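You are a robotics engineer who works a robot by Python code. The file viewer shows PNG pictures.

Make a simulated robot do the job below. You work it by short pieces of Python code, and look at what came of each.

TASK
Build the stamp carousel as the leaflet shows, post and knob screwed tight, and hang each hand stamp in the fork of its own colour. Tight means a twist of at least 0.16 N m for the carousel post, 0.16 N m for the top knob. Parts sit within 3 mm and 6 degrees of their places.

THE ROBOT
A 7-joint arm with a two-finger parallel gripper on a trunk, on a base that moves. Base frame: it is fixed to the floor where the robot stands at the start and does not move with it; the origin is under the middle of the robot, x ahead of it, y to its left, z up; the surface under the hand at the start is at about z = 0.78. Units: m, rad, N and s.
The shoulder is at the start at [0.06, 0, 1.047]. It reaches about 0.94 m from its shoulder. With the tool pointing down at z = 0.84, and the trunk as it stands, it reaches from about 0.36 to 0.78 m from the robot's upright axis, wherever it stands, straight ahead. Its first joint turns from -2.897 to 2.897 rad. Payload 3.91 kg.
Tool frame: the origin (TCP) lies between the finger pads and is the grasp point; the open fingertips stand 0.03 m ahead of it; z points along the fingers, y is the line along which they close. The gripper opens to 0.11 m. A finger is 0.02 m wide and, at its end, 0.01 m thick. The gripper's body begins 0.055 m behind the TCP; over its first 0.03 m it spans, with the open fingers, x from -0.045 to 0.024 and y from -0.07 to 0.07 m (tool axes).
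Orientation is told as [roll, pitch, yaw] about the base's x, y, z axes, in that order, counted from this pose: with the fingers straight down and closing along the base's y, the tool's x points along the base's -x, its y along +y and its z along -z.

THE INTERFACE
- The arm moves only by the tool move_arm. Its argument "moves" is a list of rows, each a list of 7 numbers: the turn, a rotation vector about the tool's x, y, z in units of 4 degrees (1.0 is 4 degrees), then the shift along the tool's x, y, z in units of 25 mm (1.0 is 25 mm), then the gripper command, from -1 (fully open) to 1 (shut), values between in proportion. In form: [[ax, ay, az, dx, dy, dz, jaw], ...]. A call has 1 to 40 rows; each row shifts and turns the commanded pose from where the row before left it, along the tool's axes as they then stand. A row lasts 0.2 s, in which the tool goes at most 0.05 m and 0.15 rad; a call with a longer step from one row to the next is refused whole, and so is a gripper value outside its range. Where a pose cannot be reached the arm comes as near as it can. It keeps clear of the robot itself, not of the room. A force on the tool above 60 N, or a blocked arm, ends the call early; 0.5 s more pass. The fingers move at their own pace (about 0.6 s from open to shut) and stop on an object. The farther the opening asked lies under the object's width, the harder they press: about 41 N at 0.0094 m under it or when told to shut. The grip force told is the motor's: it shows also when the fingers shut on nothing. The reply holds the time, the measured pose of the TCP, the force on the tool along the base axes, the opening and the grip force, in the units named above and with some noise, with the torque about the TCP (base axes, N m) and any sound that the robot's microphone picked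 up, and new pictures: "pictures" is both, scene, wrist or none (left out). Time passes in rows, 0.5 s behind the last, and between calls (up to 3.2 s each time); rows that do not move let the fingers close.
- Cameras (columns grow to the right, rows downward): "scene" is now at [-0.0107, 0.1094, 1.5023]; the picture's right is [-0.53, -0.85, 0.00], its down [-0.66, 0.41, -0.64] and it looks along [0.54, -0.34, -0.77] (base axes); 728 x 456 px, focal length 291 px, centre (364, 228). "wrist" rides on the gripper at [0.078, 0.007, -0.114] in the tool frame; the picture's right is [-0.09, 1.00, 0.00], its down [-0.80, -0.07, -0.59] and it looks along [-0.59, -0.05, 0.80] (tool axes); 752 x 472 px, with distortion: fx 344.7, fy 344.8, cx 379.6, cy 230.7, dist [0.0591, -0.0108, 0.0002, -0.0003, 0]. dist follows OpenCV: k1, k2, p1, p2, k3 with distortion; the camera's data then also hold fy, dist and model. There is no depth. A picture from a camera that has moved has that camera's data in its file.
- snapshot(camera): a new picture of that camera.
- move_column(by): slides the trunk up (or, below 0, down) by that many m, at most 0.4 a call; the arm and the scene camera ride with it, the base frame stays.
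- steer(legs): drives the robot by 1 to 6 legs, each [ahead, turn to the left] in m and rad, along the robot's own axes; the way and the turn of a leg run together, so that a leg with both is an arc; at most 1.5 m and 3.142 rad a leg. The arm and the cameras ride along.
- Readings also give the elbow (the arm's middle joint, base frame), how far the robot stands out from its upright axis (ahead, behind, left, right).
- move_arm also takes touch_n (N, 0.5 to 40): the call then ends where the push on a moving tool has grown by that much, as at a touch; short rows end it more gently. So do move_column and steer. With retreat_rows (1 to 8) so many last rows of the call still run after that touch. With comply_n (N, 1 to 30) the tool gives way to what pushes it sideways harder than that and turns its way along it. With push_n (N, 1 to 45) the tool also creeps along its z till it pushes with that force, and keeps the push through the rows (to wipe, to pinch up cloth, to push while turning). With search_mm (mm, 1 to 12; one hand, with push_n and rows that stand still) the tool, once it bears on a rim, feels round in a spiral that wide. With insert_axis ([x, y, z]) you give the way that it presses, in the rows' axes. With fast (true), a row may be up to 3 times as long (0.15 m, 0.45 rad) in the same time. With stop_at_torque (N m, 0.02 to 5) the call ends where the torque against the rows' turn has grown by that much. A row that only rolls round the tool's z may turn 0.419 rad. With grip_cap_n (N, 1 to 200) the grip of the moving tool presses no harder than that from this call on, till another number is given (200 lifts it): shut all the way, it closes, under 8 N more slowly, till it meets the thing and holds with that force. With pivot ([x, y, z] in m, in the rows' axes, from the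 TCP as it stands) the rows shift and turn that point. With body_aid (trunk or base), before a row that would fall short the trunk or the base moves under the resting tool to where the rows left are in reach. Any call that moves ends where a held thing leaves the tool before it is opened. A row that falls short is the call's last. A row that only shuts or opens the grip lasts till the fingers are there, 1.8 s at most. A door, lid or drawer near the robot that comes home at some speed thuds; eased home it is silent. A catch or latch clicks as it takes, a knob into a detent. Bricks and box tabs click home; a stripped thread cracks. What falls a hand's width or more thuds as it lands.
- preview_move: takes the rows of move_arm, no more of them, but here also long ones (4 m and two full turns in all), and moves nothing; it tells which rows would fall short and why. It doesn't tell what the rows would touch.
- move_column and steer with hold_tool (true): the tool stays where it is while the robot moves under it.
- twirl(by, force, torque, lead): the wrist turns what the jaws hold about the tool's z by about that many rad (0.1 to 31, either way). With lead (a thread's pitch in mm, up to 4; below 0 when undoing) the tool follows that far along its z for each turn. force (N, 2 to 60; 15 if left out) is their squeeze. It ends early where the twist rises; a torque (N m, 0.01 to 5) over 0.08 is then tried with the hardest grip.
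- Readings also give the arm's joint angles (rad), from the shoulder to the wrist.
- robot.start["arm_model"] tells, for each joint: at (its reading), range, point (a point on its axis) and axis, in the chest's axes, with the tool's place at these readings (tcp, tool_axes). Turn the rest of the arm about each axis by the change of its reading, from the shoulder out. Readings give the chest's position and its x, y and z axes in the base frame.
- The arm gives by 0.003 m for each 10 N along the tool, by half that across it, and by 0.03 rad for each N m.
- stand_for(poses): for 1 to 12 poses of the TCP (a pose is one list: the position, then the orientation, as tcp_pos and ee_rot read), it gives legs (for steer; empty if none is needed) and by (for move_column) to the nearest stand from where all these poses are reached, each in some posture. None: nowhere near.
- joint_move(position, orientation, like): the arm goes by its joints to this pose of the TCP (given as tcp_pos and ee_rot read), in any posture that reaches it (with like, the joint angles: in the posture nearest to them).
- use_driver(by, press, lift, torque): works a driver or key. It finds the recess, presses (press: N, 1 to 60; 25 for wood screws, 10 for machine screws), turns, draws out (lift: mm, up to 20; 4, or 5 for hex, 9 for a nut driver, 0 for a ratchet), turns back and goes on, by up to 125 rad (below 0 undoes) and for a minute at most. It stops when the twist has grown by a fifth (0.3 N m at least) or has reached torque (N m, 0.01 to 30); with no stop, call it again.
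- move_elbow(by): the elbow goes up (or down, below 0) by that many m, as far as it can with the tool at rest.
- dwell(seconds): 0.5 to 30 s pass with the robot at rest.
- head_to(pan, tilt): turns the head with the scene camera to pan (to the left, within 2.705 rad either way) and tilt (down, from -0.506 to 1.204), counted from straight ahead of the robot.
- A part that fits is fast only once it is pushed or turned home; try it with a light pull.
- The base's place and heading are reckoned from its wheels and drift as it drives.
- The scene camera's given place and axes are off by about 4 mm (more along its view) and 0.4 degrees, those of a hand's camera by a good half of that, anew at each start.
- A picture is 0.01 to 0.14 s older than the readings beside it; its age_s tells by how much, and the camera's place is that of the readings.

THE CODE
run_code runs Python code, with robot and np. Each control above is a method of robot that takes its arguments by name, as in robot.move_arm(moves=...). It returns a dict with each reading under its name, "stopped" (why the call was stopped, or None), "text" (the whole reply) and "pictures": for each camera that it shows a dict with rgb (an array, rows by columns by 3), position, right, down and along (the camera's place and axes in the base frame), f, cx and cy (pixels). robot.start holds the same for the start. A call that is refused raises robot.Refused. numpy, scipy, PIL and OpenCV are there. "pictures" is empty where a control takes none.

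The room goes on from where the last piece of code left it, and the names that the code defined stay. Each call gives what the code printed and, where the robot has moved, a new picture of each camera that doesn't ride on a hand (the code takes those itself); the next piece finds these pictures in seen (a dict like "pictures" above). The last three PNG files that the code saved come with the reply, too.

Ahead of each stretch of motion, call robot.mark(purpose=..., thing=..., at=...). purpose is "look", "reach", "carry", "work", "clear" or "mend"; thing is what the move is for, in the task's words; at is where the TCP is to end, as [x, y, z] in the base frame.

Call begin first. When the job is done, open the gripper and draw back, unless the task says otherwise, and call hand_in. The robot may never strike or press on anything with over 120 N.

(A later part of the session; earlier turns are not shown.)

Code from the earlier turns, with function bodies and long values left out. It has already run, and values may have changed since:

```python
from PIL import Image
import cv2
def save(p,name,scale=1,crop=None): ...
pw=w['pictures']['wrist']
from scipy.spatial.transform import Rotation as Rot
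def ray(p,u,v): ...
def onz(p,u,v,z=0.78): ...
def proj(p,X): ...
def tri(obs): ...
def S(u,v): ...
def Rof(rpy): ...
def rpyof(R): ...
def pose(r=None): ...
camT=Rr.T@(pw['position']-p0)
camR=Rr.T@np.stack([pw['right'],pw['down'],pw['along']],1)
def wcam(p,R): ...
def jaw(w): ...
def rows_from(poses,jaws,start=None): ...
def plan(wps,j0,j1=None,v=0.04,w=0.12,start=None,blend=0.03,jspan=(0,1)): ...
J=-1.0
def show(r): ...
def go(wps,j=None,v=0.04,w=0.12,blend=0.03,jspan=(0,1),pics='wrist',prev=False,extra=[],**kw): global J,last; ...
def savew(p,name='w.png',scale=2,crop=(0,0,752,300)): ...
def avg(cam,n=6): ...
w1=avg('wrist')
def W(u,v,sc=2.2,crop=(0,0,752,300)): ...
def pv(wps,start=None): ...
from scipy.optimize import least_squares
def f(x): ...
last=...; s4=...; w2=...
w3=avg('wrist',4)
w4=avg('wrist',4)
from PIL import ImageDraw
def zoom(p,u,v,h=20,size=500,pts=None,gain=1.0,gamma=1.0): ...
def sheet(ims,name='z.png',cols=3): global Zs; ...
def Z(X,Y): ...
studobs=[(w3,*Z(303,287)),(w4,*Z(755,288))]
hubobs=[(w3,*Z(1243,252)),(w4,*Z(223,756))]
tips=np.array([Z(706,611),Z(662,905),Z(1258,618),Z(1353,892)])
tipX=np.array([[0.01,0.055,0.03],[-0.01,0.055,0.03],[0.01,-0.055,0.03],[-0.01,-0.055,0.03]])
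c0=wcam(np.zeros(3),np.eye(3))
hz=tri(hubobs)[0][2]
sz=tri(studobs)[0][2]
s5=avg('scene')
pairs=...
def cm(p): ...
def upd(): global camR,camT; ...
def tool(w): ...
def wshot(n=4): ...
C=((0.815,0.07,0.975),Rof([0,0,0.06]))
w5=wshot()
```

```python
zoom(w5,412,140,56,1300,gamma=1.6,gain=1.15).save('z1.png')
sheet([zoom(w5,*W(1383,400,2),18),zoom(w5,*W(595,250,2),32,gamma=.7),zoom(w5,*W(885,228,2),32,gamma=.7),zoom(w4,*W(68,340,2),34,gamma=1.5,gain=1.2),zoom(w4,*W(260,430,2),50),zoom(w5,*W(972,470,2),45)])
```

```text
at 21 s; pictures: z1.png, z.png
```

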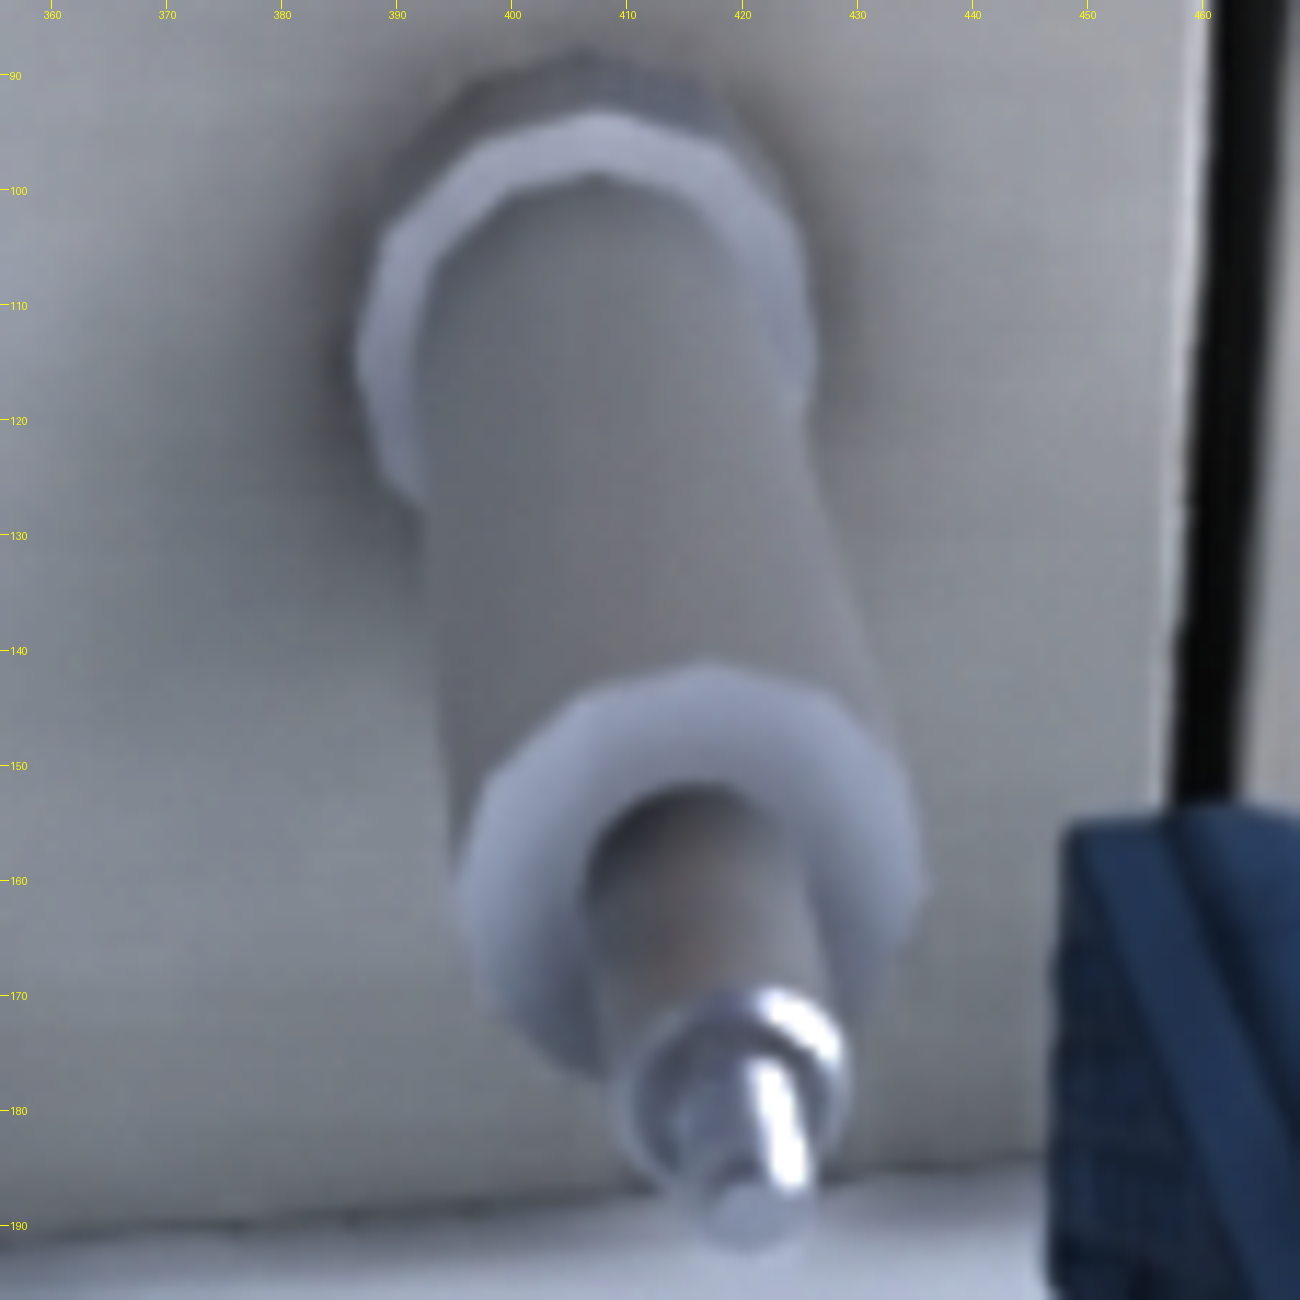

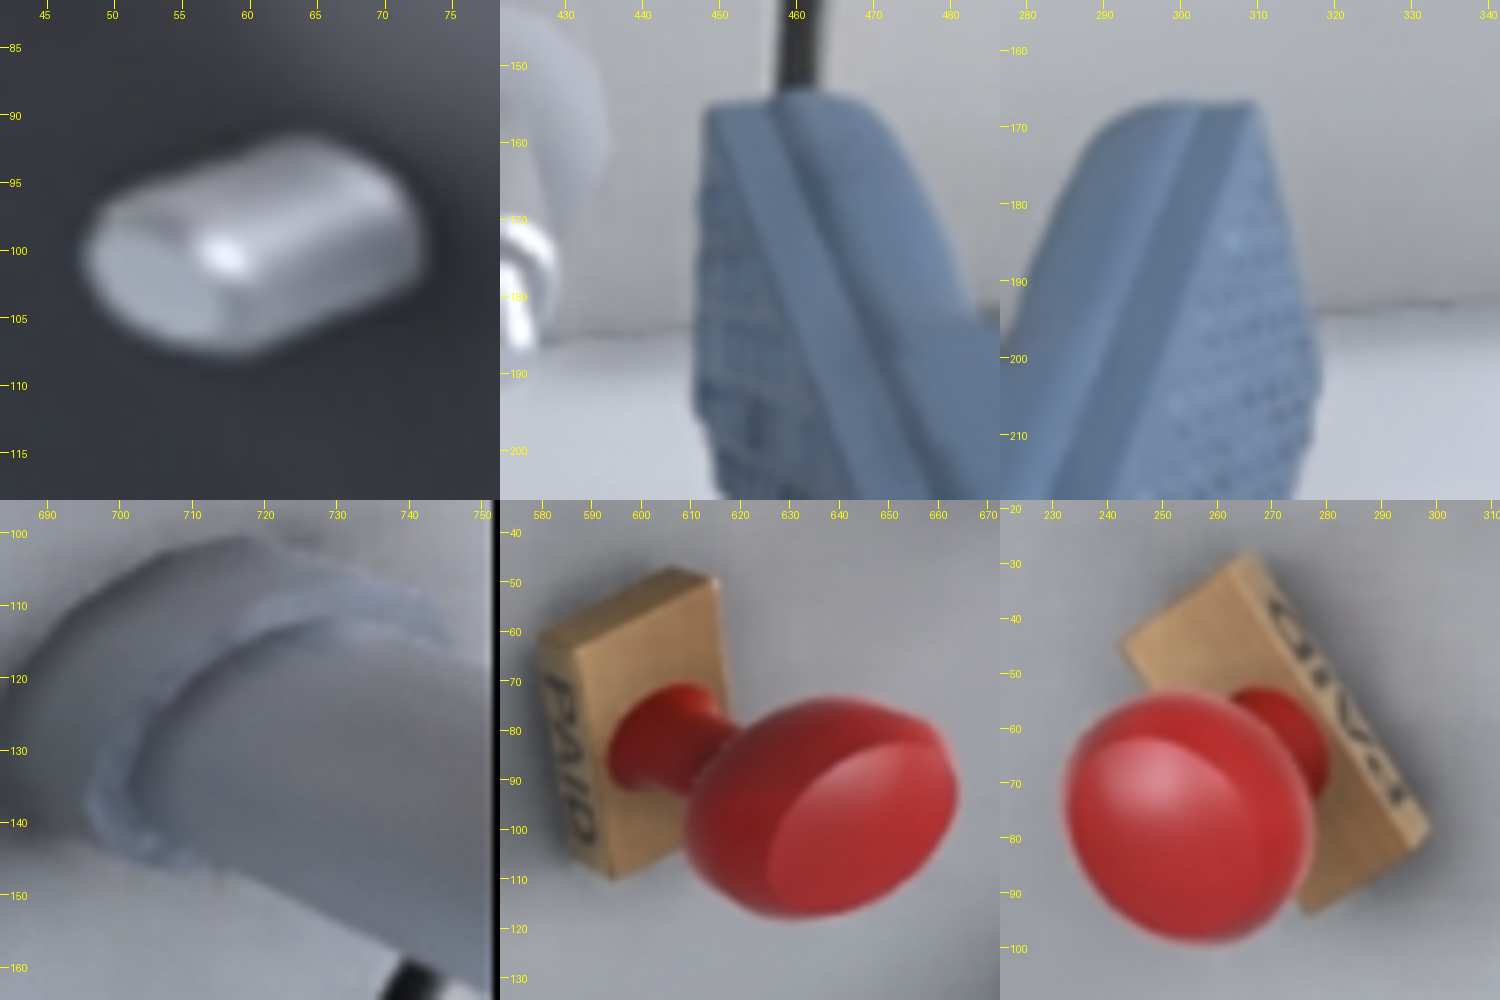

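```python
studobs.append((w5,*Z(155,282)))
tips2=np.array([Z(705,105),Z(693,412),Z(1258,101),Z(1323,385)])
redtop=[(w4,*Z(860,824)),(w5,*Z(1170,836))]
redc=[(w4,*Z(576,649)),(w5,*Z(1120,647))]
def ortho(p,c,z,half,res=0.0002):
    n=int(2*half/res); g=(np.arange(n)-(n-1)/2)*res
    X=np.stack([np.repeat(c[0]-g,n),np.tile(c[1]-g,n),np.full(n*n,z)],1)
    uv=proj(p,X).astype(np.float32).reshape(n,n,2)
    return cv2.remap(p['rgb'],uv[...,0],uv[...,1],cv2.INTER_CUBIC),X.reshape(n,n,3)
def blob(p,u,v,z,half=0.02):
    c=onz(p,u,v,z); im,X=ortho(p,c,z,half,0.00025); im=im.astype(float); n=im.shape[0]
    col=im[n//2-6:n//2+6,n//2-6:n//2+6].mean((0,1)); d=np.linalg.norm(im-col,axis=2)
    bg=np.median(d[np.linalg.norm(X-c,axis=2)>half*0.85]); m=(d<bg/2).astype(np.uint8)
    _,lab=cv2.connectedComponents(m); m=lab==lab[n//2,n//2]; C=X[m].mean(0)
    return proj(p,C)[0],C,np.sqrt(m.sum())*0.00025
feats={'stud':studobs,'hub':hubobs,'redtop':redtop,'redc':[redc[0],redc[1]]}
for n,a,b in [('purple',(735,373),(1243,274)),('orange',(808,385),(1349,288)),('pink',(674,420),(1186,328)),('red',(657,507),(1213,431))]:
    o=[]
    for w_,q in((w3,a),(w4,b)):
        uv,Cc,sd=blob(w_,*W(*q,2),0.785); print(n,Cc,sd); o.append((w_,*uv))
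    feats[n]=o
def cal(w,x=None):
    x=XC if x is None else x
    if w.get('cal'): return w
    p,R=tool(w); M=R@Rot.from_rotvec(x[3:6]).as_matrix()@camR; c=dict(w)
    c.update(position=p+R@(camT+x[:3]),right=M[:,0],down=M[:,1],along=M[:,2],cal=True,tool=(p,R)); return c
def trir(obs):
    X=tri(obs)[0]; return X,np.concatenate([proj(p,X)[0]-[u,v] for p,u,v in obs])
def res(x,usetips=True):
    r=[x[:3]/0.0025,x[3:6]/0.0045,x[6:9]/[0.0005,0.001,0.001]]
    for n,o in feats.items(): r.append(trir([(cal(p,x),u,v) for p,u,v in o])[1]/0.35)
    c0=cal(wcam(np.zeros(3),np.eye(3)),x)
    if usetips:
      for t,hw in((tips,0.0549),(tips2,0.0299)):
        a=0.01+x[8]; hw=hw+x[6]; z=0.03+x[7]
        r.append((proj(c0,np.array([[a,hw,z],[-a,hw,z],[a,-hw,z],[-a,-hw,z]]))-t).ravel()/0.8)
    return np.concatenate(r)
for ut in(False,True):
    o=least_squares(res,np.zeros(9),args=(ut,),x_scale=0.001); XC=o.x; print(XC,np.sqrt(np.diag(np.linalg.inv(o.jac.T@o.jac))),o.cost)
    for n,ob in feats.items(): print(n,tri([(cal(p),u,v) for p,u,v in ob]))
print(o.fun[-16:])
```

```text
purple [ 0.8549 -0.4163  0.785 ] 0.022513884604838854
purple [ 0.8532 -0.417   0.785 ] 0.02266743258509883
orange [ 0.8475 -0.4581  0.785 ] 0.022776083947860747
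orange [ 0.8458 -0.459   0.785 ] 0.022922423519340183
pink [ 0.8306 -0.3812  0.785 ] 0.022817208418209268
pink [ 0.8288 -0.3818  0.785 ] 0.022886950430321643
red [ 0.7886 -0.3737  0.785 ] 0.0226094559863788
red [ 0.7867 -0.3743  0.785 ] 0.022751373584906913
[ 0.0001  0.0005 -0.0005 -0.0045  0.0299  0.0071  0.      0.      0.    ] [0.0025 0.0025 0.0025 0.0013 0.0021 0.0007 0.0005 0.001  0.001 ] 32.26952099602712
stud (array([ 0.8041, -0.1679,  0.8194]), [array([ 0.1, -0.2]), array([-0.1,  0.2]), array([0.1, 0.1])])
hub (array([ 0.7879, -0.427 ,  0.8026]), [array([-0. , -0.2]), array([0.1, 0.2])])
redtop (array([ 0.7859, -0.0131,  0.8446]), [array([-0.1,  0.4]), array([-0. , -0.4])])
redc (array([ 0.7718, -0.0305,  0.7961]), [array([-0.2,  0.7]), array([-0.1, -0.7])])
purple (array([ 0.8421, -0.4156,  0.7823]), [array([-0. , -0.2]), array([0.1, 0.2])])
orange (array([ 0.8344, -0.4574,  0.7824]), [array([-0. , -0.2]), array([0.1, 0.2])])
pink (array([ 0.818 , -0.3804,  0.783 ]), [array([-0. , -0.2]), array([0.1, 0.3])])
red (array([ 0.7762, -0.3727,  0.7843]), [array([-0. , -0.2]), array([0.1, 0.3])])
[-0.0057 -0.0003 -0.0003 -0.0039  0.0285  0.0067  0.0007 -0.0001 -0.0004] [0.0006 0.0003 0.0013 0.0013 0.002  0.0007 0.0003 0.0009 0.0002] 43.2432572327848
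stud (array([ 0.8104, -0.1685,  0.8193]), [array([ 0.1, -0.2]), array([-0.1,  0.3]), array([ 0.1, -0. ])])
hub (array([ 0.7943, -0.4275,  0.8025]), [array([-0. , -0.2]), array([0.1, 0.3])])
redtop (array([ 0.7921, -0.0136,  0.8444]), [array([-0.2,  0.5]), array([-0.1, -0.6])])
redc (array([ 0.778 , -0.031 ,  0.7959]), [array([-0.2,  0.8]), array([-0.1, -0.8])])
purple (array([ 0.8485, -0.4162,  0.7823]), [array([-0. , -0.2]), array([0.1, 0.2])])
orange (array([ 0.8409, -0.4579,  0.7825]), [array([-0. , -0.2]), array([0.1, 0.2])])
pink (array([ 0.8245, -0.381 ,  0.783 ]), [array([-0. , -0.2]), array([0.1, 0.3])])
red (array([ 0.7826, -0.3732,  0.7842]), [array([-0. , -0.3]), array([0.1, 0.3])])
[-0.4582 -0.9774  0.4919  0.4105  0.2362  0.9661 -0.0148  1.9595 -0.843
 -0.5087  0.0485 -2.3655  0.291   0.4948  0.2794  0.3987]
at 21 s; pictures: none, as the robot has not moved
```

```python
views=[w3,w4,w5]
def pert(c,e):
    c=dict(c); Q=Rot.from_rotvec(e[3:6]).as_matrix()
    c.update(position=c['position']+e[:3],right=Q@c['right'],down=Q@c['down'],along=Q@c['along']); return c
def res2(x,out=False):
    r=[x[:3]/0.0025,x[3:6]/0.0045,x[6:9]/[0.0005,0.001,0.001]]
    cs={}
    for i,w in enumerate(views):
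        e=x[9+6*i:15+6*i]; cs[id(w)]=pert(cal(w,x),e); r.append(e/np.array([0.0008]*3+[0.0015]*3))
    Xs={}
    for n,o in feats.items():
        Xs[n],rr=trir([(cs[id(p)],u,v) for p,u,v in o]); r.append(rr/0.35)
    z=np.array([Xs[n][2] for n in ['purple','orange','pink','red']]); r.append((z-z.mean())/0.0002)
    c0=cal(wcam(np.zeros(3),np.eye(3)),x)
    for t,hw in((tips,0.0549),(tips2,0.0299)):
        a=0.01+x[8]; hw=hw+x[6]; z=0.03+x[7]
        r.append((proj(c0,np.array([[a,hw,z],[-a,hw,z],[a,-hw,z],[-a,-hw,z]]))-t).ravel()/0.8)
    return Xs if out else np.concatenate(r)
o=least_squares(res2,np.zeros(27),x_scale=0.001); XC=o.x[:9]; print(XC,o.x[9:].reshape(3,6),o.cost); print(res2(o.x,True))
def Z1(X,Y,u=412,v=140,h=56,size=1300): sc=size/(2*h+1); return (X/sc-.5+u-h,Y/sc-.5+v-h)
col=[Z1(*q) for q in [(381,470),(355,355),(385,235),(478,145),(600,110),(720,146),(798,235),(820,355)]]
sh=[Z1(*q) for q in [(478,990),(455,888),(487,778),(582,695),(708,662),(828,693),(905,775),(930,885)]]
foot=[Z1(*q) for q in [(470,85),(590,47),(705,82)]]
c5=cal(w5)
def ring_(c,z,r,a0,ks): return np.array([[c[0]+r*np.cos(a0-k*np.pi/6),c[1]+r*np.sin(a0-k*np.pi/6),z] for k in ks])
def fp(x):
    return np.concatenate([(proj(c5,ring_(x,x[2],x[3],x[4],range(-4,4)))-col).ravel(),(proj(c5,ring_(x,x[5],x[6],x[4],range(-4,4)))-sh).ravel(),(proj(c5,ring_(x,0.78,x[3],x[4],range(-1,2)))-foot).ravel()])
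o=least_squares(fp,[0.835,0.095,0.795,0.017,3.2,0.88,0.013]);print(o.x,np.abs(o.fun).max(),np.degrees(o.x[4]))
post=o.x
for q in [(755,1218),(730,1100)]:
    d=ray(c5,*Z1(*q)); t=np.linalg.norm(post[:2]-c5['position'][:2])/np.linalg.norm(d[:2]); print(c5['position']+d*t)
pts=np.vstack([ring_(post,z,r,post[4],np.arange(0,12,.5)) for z,r in[(0.78,post[3]),(post[2],post[3]),(post[5],post[6])]])
sheet([zoom(w4,*W(75,350,2),37,700,proj(cal(w4),pts),gamma=1.5,gain=1.2),zoom(s4,300,190,22,700,proj(s4,pts))])
```

```text
[-0.0019 -0.0003  0.0016 -0.0013  0.0017  0.0008  0.0006 -0.0003 -0.0003] [[-0.0005  0.0001  0.0001  0.0002  0.0006 -0.0001]
 [ 0.0011 -0.0002 -0.0002  0.0001 -0.0011 -0.0006]
 [-0.0006  0.0001  0.0001 -0.0001  0.0007  0.0004]] 7.929100928192709
{'stud': array([ 0.8147, -0.1686,  0.8197]), 'hub': array([ 0.8004, -0.4276,  0.8031]), 'redtop': array([ 0.7949, -0.0139,  0.844 ]), 'redc': array([ 0.7823, -0.0314,  0.7952]), 'purple': array([ 0.855 , -0.4159,  0.7845]), 'orange': array([ 0.8476, -0.4576,  0.7845]), 'pink': array([ 0.8308, -0.3809,  0.7845]), 'red': array([ 0.789 , -0.3735,  0.7845])}
[0.8364 0.091  0.7954 0.017  3.1068 0.8843 0.013 ] 0.426441038057618 178.00442252396888
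[0.8364 0.0911 0.9207]
[0.8364 0.091  0.9088]
at 21 s; pictures: z.png
```

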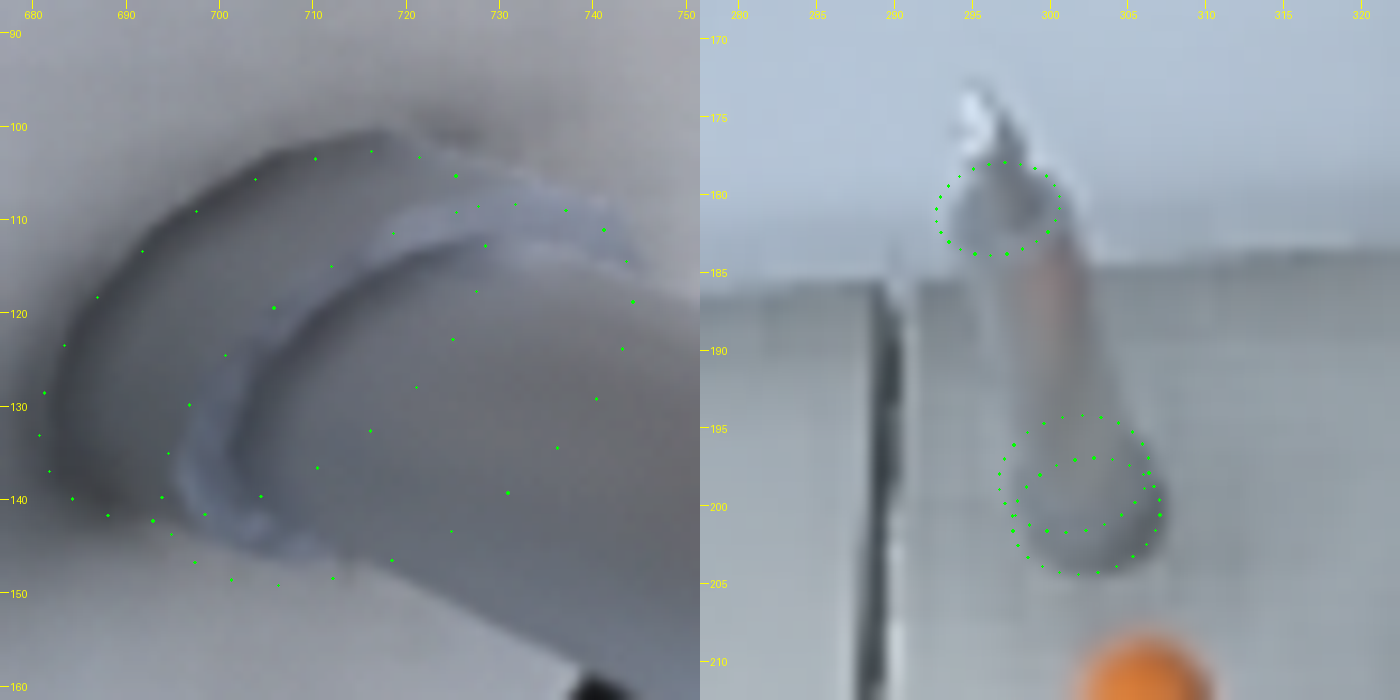

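```python
_cur=[None,None]
def pose(r=None):
    if r is None and _cur[0] is last: return _cur[1]
    r=r or last
    return np.array(r['tcp_pos']),Rof(r['ee_rot'])
def wshot(n=4):
    w=avg('wrist',n); w['pose']=pose(last); p,R=tool(w); _cur[0]=last;_cur[1]=(p,R); print('tool',p,rpyof(R)); return cal(w)
_cur[:]=[last,tool(w5)]
Rp=Rof([0,0,np.radians(13)])
wp=[((post[0],post[1],0.96),Rp),((post[0],post[1],0.895),Rp)]
go(wp,prev=True)
robot.mark(purpose='reach',thing='carousel post',at=[post[0],post[1],0.878])
r=go(wp,j=jaw(0.045),v=0.02,blend=0.015)
w6=wshot(); print(last['stands out'])
pts=np.vstack([ring_(post,z,r,post[4],np.arange(0,12)) for z,r in[(0.78,post[3]),(post[2],post[3]),(post[5],post[6]),(0.9207,0.0025)]])
zoom(w6,380,200,130,1300,proj(w6,pts),gamma=1.3,gain=1.15).save('z1.png')
```

```text
5 every row is in reach
{'stopped': None, 'clock': 23.0, 'tcp_pos': [0.8356, 0.0917, 0.8948], 'ee_rot': [0.004, -0.006, 0.223], 'wrist_force': [-0.4, 0.7, 0.0], 'wrist_torque': [0.02, 0.02, 0.03], 'width': 0.0438, 'finger_force': 0.0, 'joint angles': [-0.593, 1.185, -0.164, 0.991, 0.188, 0.972, 0.206]}
tool [0.8356 0.091  0.895 ] [ 0.002  -0.0039  0.2229]
[0.703, 0.258, 0.396, 0.258]
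at 23 s; pictures: scene, z1.png
```

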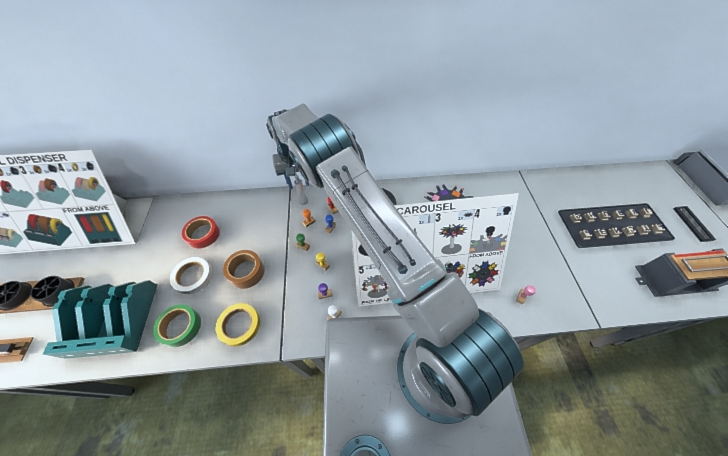

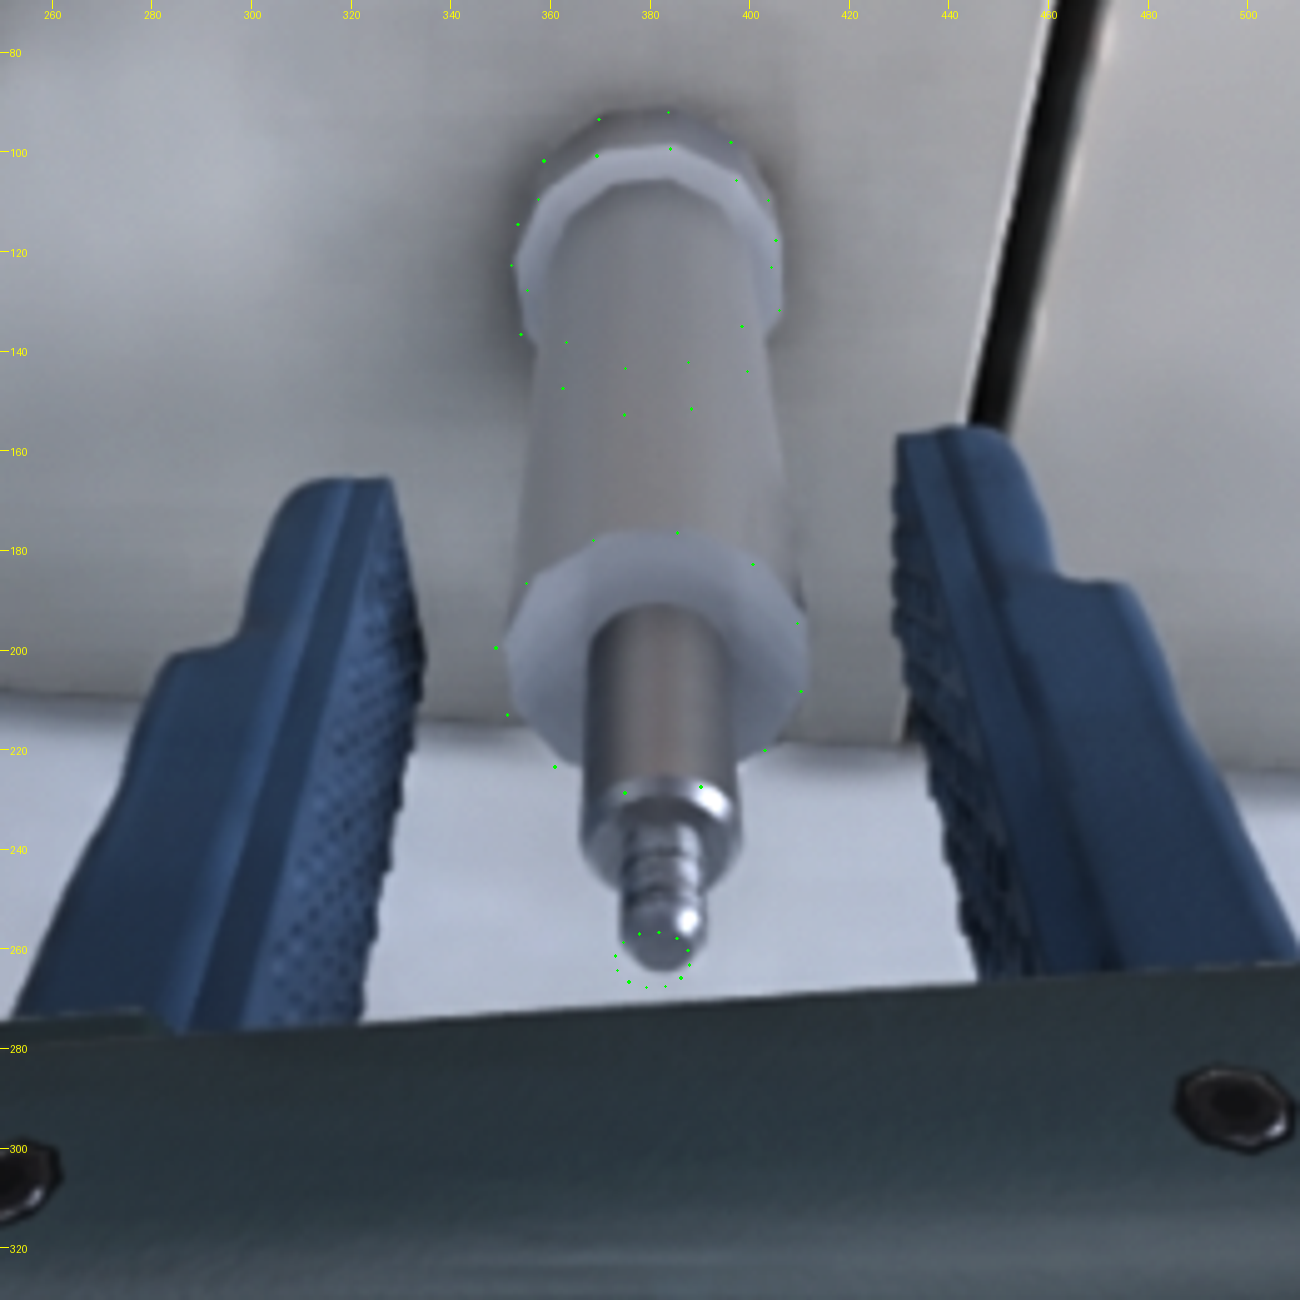

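```python
Z6=lambda X,Y: Z1(X,Y,380,200,130,1300)
col6=[Z6(*q) for q in [(516,262),(541,197),(600,152),(675,144),(741,177),(780,238)]]
sh6=[Z6(*q) for q in [(503,647),(531,582),(598,540),(684,531),(758,563),(803,622),(806,690)]]
def fp2(x):
    c=x[7:9]
    return np.r_[fp(x),(proj(w6,ring_(c,x[2],x[3],x[4],range(-3,3)))-col6).ravel(),(proj(w6,ring_(c,x[5],x[6],x[4],range(-3,4)))-sh6).ravel(),proj(w6,[c[0],c[1],x[9]])[0]-Z6(662,947),proj(c5,[x[0],x[1],x[9]])[0]-Z1(755,1218)]
o=least_squares(fp2,np.r_[post,post[:2],0.92]);print(o.x,np.abs(o.fun).max())
pc=o.x[7:9]
if np.abs(o.fun).max()<2 and np.linalg.norm(pc-post[:2])<0.002:
    r=go([((pc[0],pc[1],0.878),Rp)],v=0.02,extra=[[0]*6+[1.0]])
    w7=wshot(); zoom(w7,380,200,130,1000,gamma=1.3,gain=1.15).save('z1.png')
```

```text
[0.8365 0.091  0.7951 0.017  3.1083 0.8844 0.0129 0.8361 0.0915 0.9198] 0.7132054198010849
{'stopped': None, 'clock': 24.8, 'tcp_pos': [0.8362, 0.0921, 0.8786], 'ee_rot': [-0.003, 0.006, 0.232], 'wrist_force': [-0.4, -0.2, 0.7], 'wrist_torque': [-0.01, 0.0, -0.04], 'width': 0.0253, 'finger_force': 40.5, 'joint angles': [-0.592, 1.23, -0.162, 0.946, 0.183, 0.984, 0.206]}
tool [0.8365 0.0927 0.8798] [-0.003   0.0083  0.2318]
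at 25 s; pictures: scene, z1.png
```

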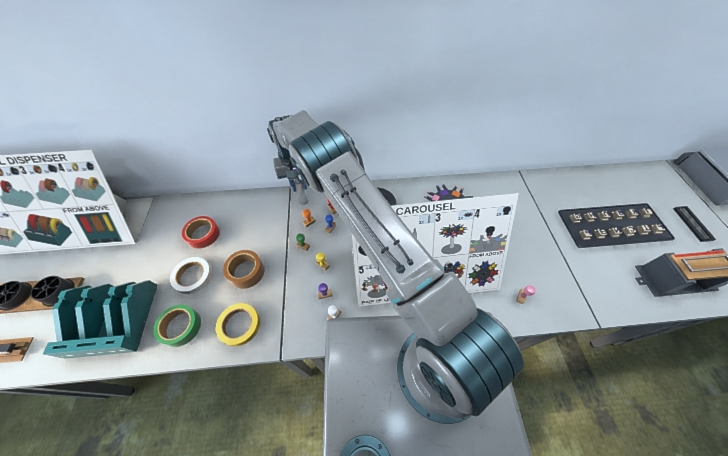

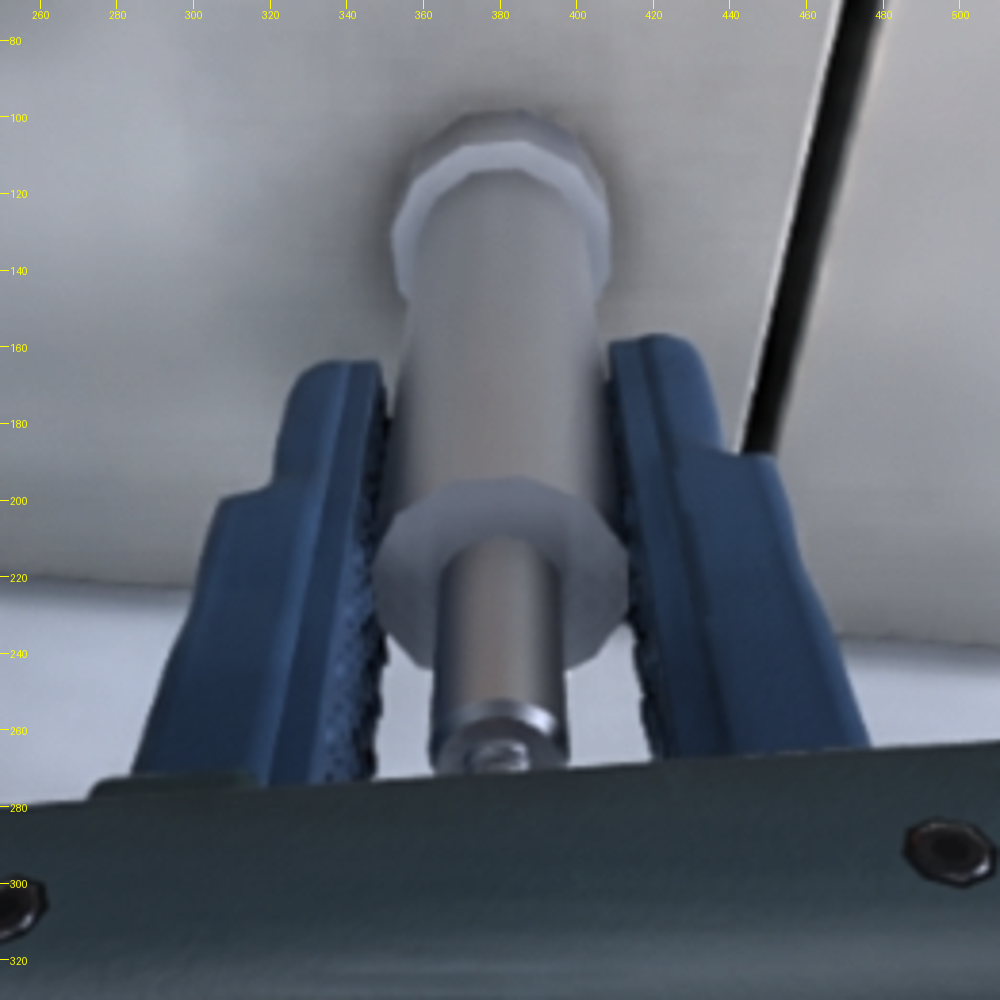

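```python
stud=np.array([0.8147,-0.1686,0.8197])
robot.mark(purpose='carry',thing='carousel post',at=[stud[0],stud[1],0.918])
Rq=Rof([0,0,0.55])
wp=[((0.836,0.0915,0.965),Rp),((0.818,-0.06,0.965),Rof([0,0,0.45])),((0.80,-0.138,0.945),Rq)]
r=go(wp,v=0.035)
w8=wshot(); savew(w8); zoom(w8,350,170,100,1300,proj(w8,stud),gamma=1.2,gain=1.15).save('z1.png')
```

```text
{'stopped': None, 'clock': 27.4, 'tcp_pos': [0.8009, -0.1391, 0.9423], 'ee_rot': [0.002, -0.007, 0.547], 'wrist_force': [-0.5, -0.7, -2.2], 'wrist_torque': [0.03, -0.01, -0.03], 'width': 0.0253, 'finger_force': 40.3, 'joint angles': [-0.251, 0.82, -0.093, 1.616, 0.113, 0.705, -0.436]}
tool [ 0.7993 -0.1398  0.9422] [ 0.0046 -0.0046  0.5459]
at 27 s; pictures: scene, w.png, z1.png
```

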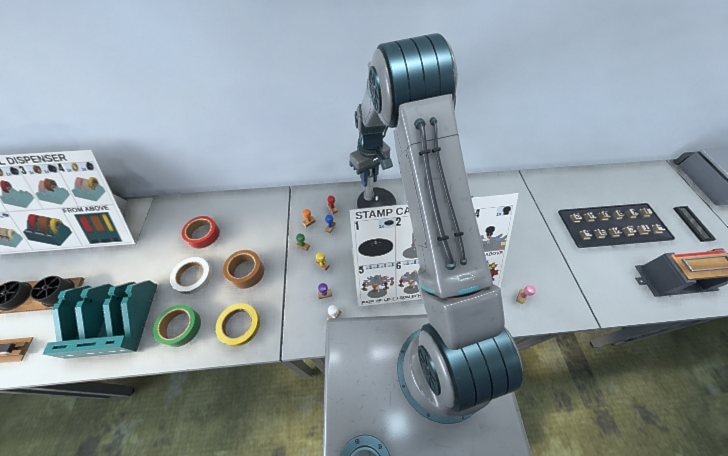

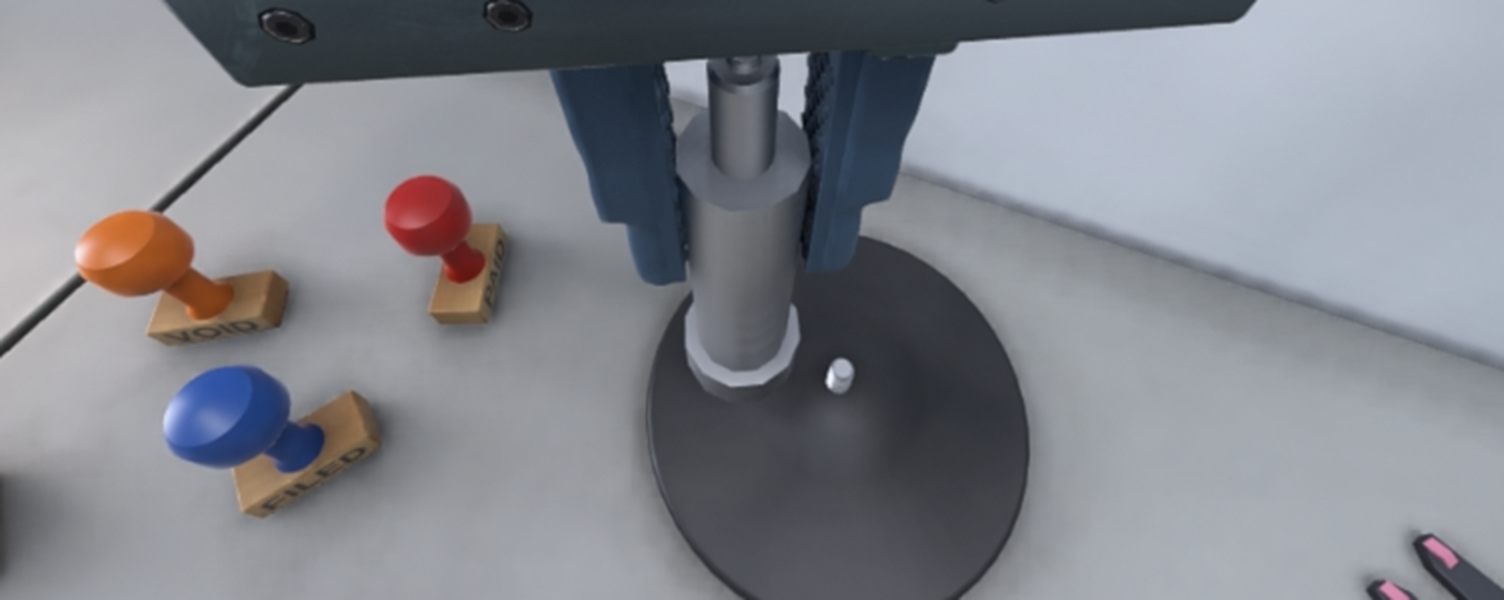

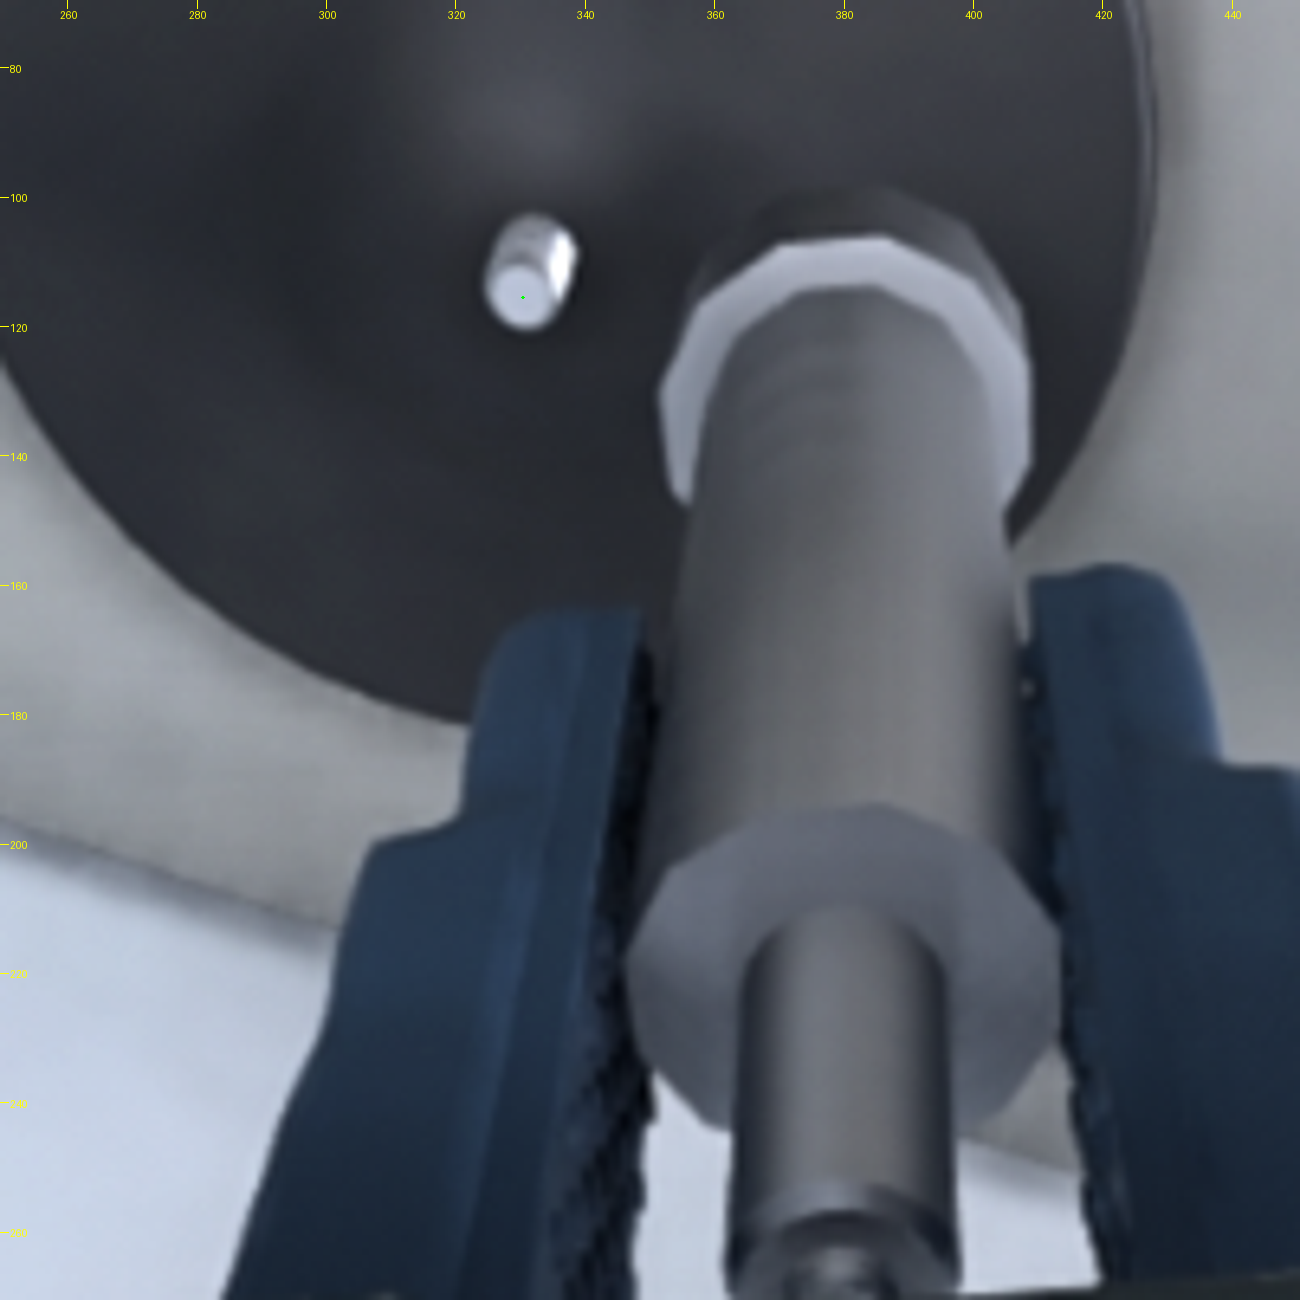

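```python
from scipy.ndimage import map_coordinates, gaussian_filter1d
Z8=lambda X,Y: Z1(X,Y,350,170,100,1300)
col8=[Z8(*q) for q in [(673,493),(658,396),(697,304),(781,245),(886,236),(975,282),(1031,367),(1032,464)]]
sh8=[Z8(*q) for q in [(704,1124),(641,1052),(625,960),(671,870),(764,813),(881,801),(990,842),(1058,927),(1061,1018),(1015,1102)]]
c0=cal(wcam(np.zeros(3),np.eye(3)))
def ringt(c,z,r,a0,ks): return np.array([[c[0]+r*np.cos(a0+k*np.pi/6),c[1]+r*np.sin(a0+k*np.pi/6),z] for k in ks])
def ft(x): return np.r_[(proj(c0,ringt(x[:2],x[4],0.017,x[5],range(-4,4)))-col8).ravel(),(proj(c0,ringt(x[2:4],x[4]-0.0893,0.0129,x[5],range(-5,5)))-sh8).ravel()]
o=least_squares(lambda x:np.r_[ft(x),(x[4]-0.0838)/0.002],[0,0,0,0,0.084,0.26]);print(o.x,np.abs(o.fun).max())
ft_=np.r_[o.x[:2]+(o.x[:2]-o.x[2:4])*0.015/0.0893,o.x[4]+0.0151]; print('foot in tool',ft_)
def edge_pts(p,c,z,r,angs,dr=0.004,minc=12,sign=0):
    g=p['rgb'].astype(float); rs=np.linspace(r-dr,r+dr,81); out=[]
    for a in angs:
        X=np.stack([c[0]+rs*np.cos(a),c[1]+rs*np.sin(a),np.full(81,z)],1); uv=proj(p,X)
        if uv[:,1].min()<1 or uv[:,0].min()<1 or uv[:,0].max()>750 or uv[:,1].max()>262: continue
        pr=np.stack([map_coordinates(g[...,k],uv[:,::-1].T,order=1) for k in range(3)],1)
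        d=gaussian_filter1d(pr,4,axis=0,order=1); m=np.linalg.norm(d,axis=1) if sign==0 else sign*d.mean(1); i=m.argmax()
        if 5<i<75 and m[i]*20>minc: out.append(X[i])
    return np.array(out)
def circ(p,c,z,r,angs=np.radians(np.arange(0,360,3)),fixr=False,**k):
    E=edge_pts(p,c,z,r,angs,**k)
    o=least_squares(lambda x:np.r_[np.linalg.norm(E[:,:2]-x[:2],axis=1)-(r if fixr else x[2])],[c[0],c[1],r],loss='cauchy',f_scale=0.0003)
    return o.x,int((np.abs(o.fun)<0.0005).sum()),len(E)
for w_,sp in ((cal(w4),studobs[1][1:]),(w8,Z8(523,297))):
    s_=onz(w_,*sp,stud[2]); print(s_,circ(w_,s_,0.7835,0.0703,sign=1,minc=25))
Tgt=stud+[0,0,0.004]-Rq@ft_; print(Tgt)
r=go([(Tgt+[0,0,0.008],Rq),(Tgt,Rq)],v=0.02,blend=0.008)
w9=wshot(); p,R=w9['tool']; print('foot',p+R@ft_,circ(w9,stud,0.7835,0.0703,sign=1,minc=25)); savew(w9)
```

```text
[ 0.0004  0.0005  0.0013 -0.      0.0834  0.2604] 0.9758409356942934
foot in tool [0.0002 0.0006 0.0985]
[ 0.8135 -0.1684  0.8197] (array([ 0.8147, -0.1679,  0.0707]), 113, 120)
[ 0.8147 -0.1686  0.8197] (array([ 0.816 , -0.1687,  0.0709]), 71, 75)
[ 0.8152 -0.169   0.9222]
{'stopped': None, 'clock': 28.6, 'tcp_pos': [0.8151, -0.1684, 0.9219], 'ee_rot': [-0.004, -0.001, 0.555], 'wrist_force': [-0.5, -0.1, -0.7], 'wrist_torque': [0.01, -0.03, -0.02], 'width': 0.0253, 'finger_force': 40.5, 'joint angles': [-0.197, 0.878, -0.089, 1.566, 0.101, 0.7, -0.487]}
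tool [ 0.8153 -0.1684  0.9218] [-0.0035  0.      0.555 ]
foot [ 0.815  -0.1684  0.8233] (array([ 0.8162, -0.1679,  0.0709]), 65, 71)
at 29 s; pictures: scene, w.png
```

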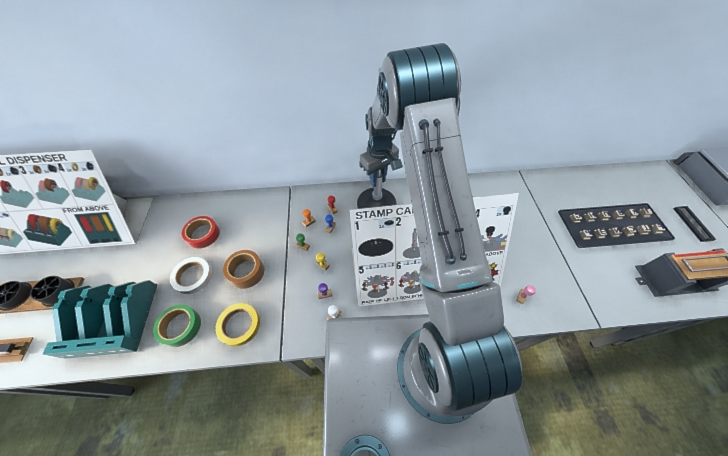

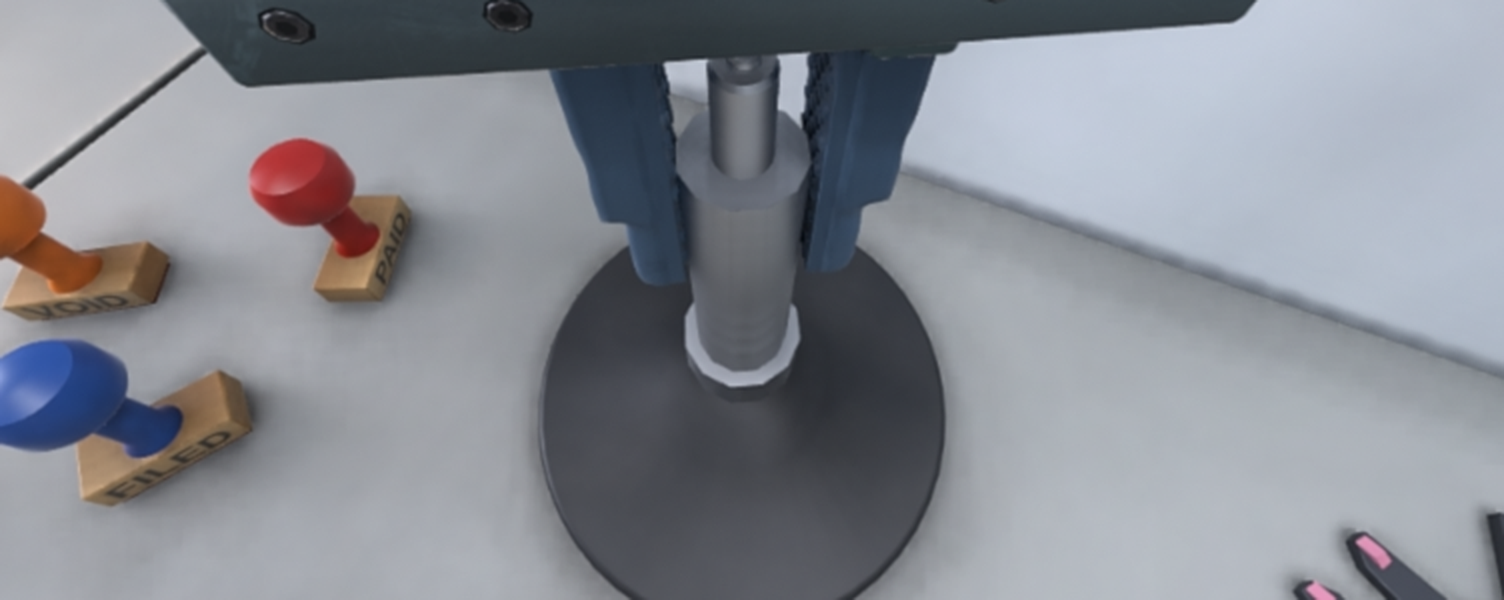

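```python
def do(rows,**kw):
    global last,J
    last=robot.move_arm(moves=rows,**kw); J=rows[-1][-1]; show(last)
    ex=[l for l in last['text'].split('\n') if l.split(':')[0] not in ('clock','tcp_pos','ee_rot','wrist_force','wrist_torque','width','finger_force','joint angles','elbow','trunk travel left (down, up)','robot x, y, heading','stands out','chest position','chest axes','head pan, tilt')]
    if ex: print(ex)
    return last
T0=np.array([0.8149,-0.168,0.822])-Rq@ft_
ps_=[(T0-[0,0,0.0015*i],Rq) for i in range(10)]
r=do(rows_from(ps_,[1]*10),touch_n=4)
w10=wshot(); p,R=w10['tool']; print('foot',p+R@ft_,circ(w10,stud,0.7835,0.0703,sign=1,minc=25)); zoom(w10,380,140,130,900,gamma=0.9).save('z1.png')
```

```text
{'stopped': None, 'clock': 30.8, 'tcp_pos': [0.8151, -0.1684, 0.9099], 'ee_rot': [-0.002, 0.006, 0.545], 'wrist_force': [-0.3, 0.1, 1.8], 'wrist_torque': [-0.11, 0.17, 0.01], 'width': 0.0253, 'finger_force': 41.3, 'joint angles': [-0.211, 0.906, -0.11, 1.555, 0.127, 0.689, -0.496]}
["joints allow a turn about the tool's z of: [4.189, -3.316]"]
tool [ 0.8158 -0.1676  0.9098] [-0.004   0.0041  0.546 ]
foot [ 0.8152 -0.1678  0.8113] (array([ 0.8162, -0.1675,  0.071 ]), 67, 72)
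at 31 s; pictures: scene, z1.png
```

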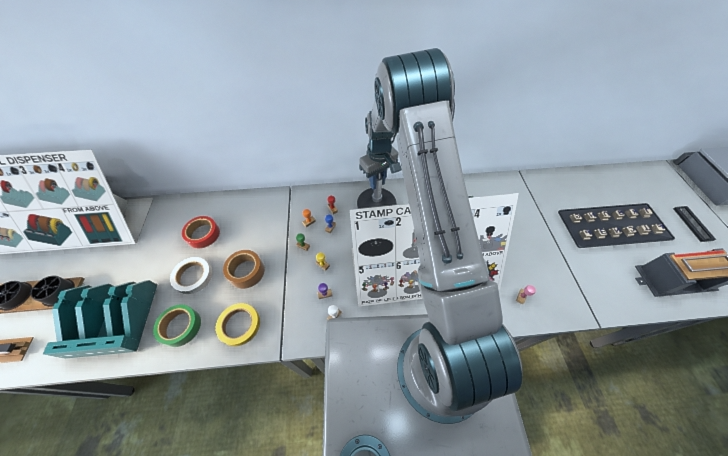

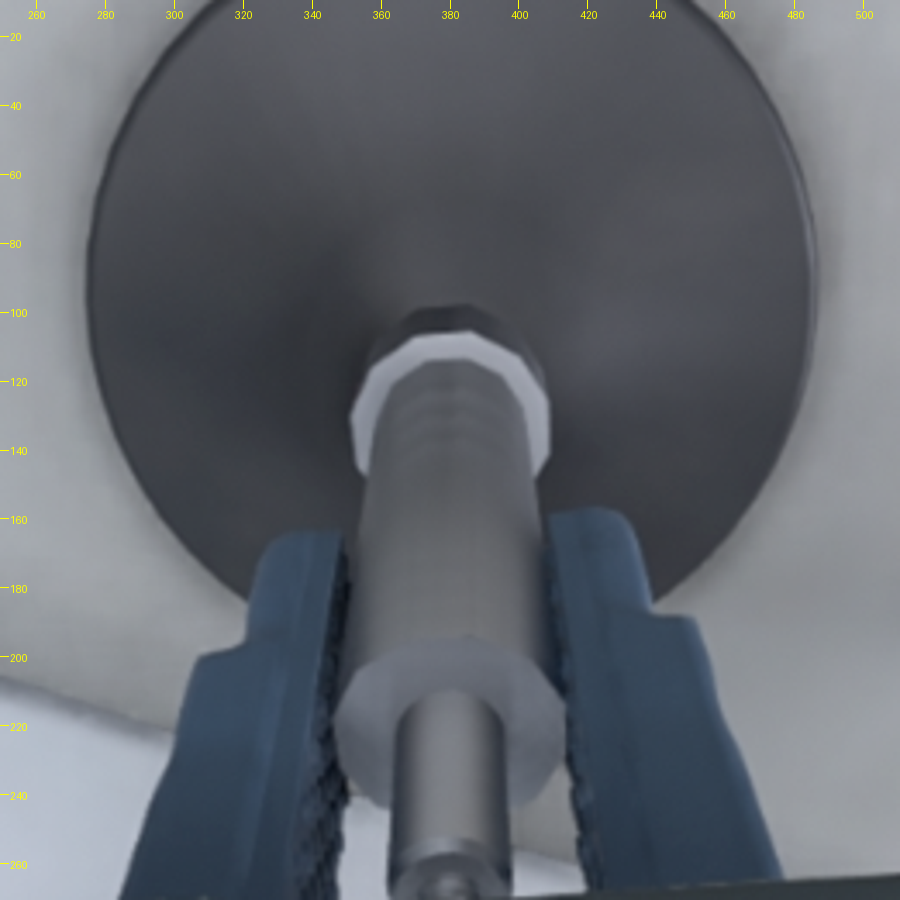

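```python
robot.mark(purpose='work',thing='carousel post',at=[0.815,-0.168,0.906])
last=robot.twirl(by=14,force=15,torque=0.23,lead=1.25); print(last['text'])
w11=wshot(); print(circ(w11,stud,0.7835,0.0703,sign=1,minc=25)); savew(w11)
```

```text
clock: 62.9
tcp_pos: [0.8129, -0.1684, 0.9075]
ee_rot: [0.003, 0.007, -0.9]
wrist_force: [-0.3, -0.1, 0.5]
mean force: [-0.05, 0.06, 0.18]
wrist_torque: [0.01, -0.03, 0.01]
width: 0.0397
finger_force: 0.0
joint angles: [-0.298, 0.922, -0.246, 1.557, 0.314, 0.705, 0.812]
elbow: [0.5609, -0.1573, 1.3578]
trunk travel left (down, up): [-0.602, 0.008]
robot x, y, heading: [0.1902, -0.2472, 0.003]
stands out: [0.685, 0.258, 0.258, 0.258]
chest position: [0.1889, -0.2484, 1.1573]
chest axes: [[1.0, 0.0059, -0.0001], [-0.0059, 1.0, -0.0001], [0.0001, 0.0001, 1.0]]
head pan, tilt: [-0.049, 1.0]
fingers rolled: 13.998
strokes: 6
tool [ 0.8148 -0.1688  0.9081] [ 0.0002  0.0079 -0.901 ]
(array([ 0.8157, -0.1707,  0.0711]), 70, 71)
at 63 s; pictures: scene, w.png
```

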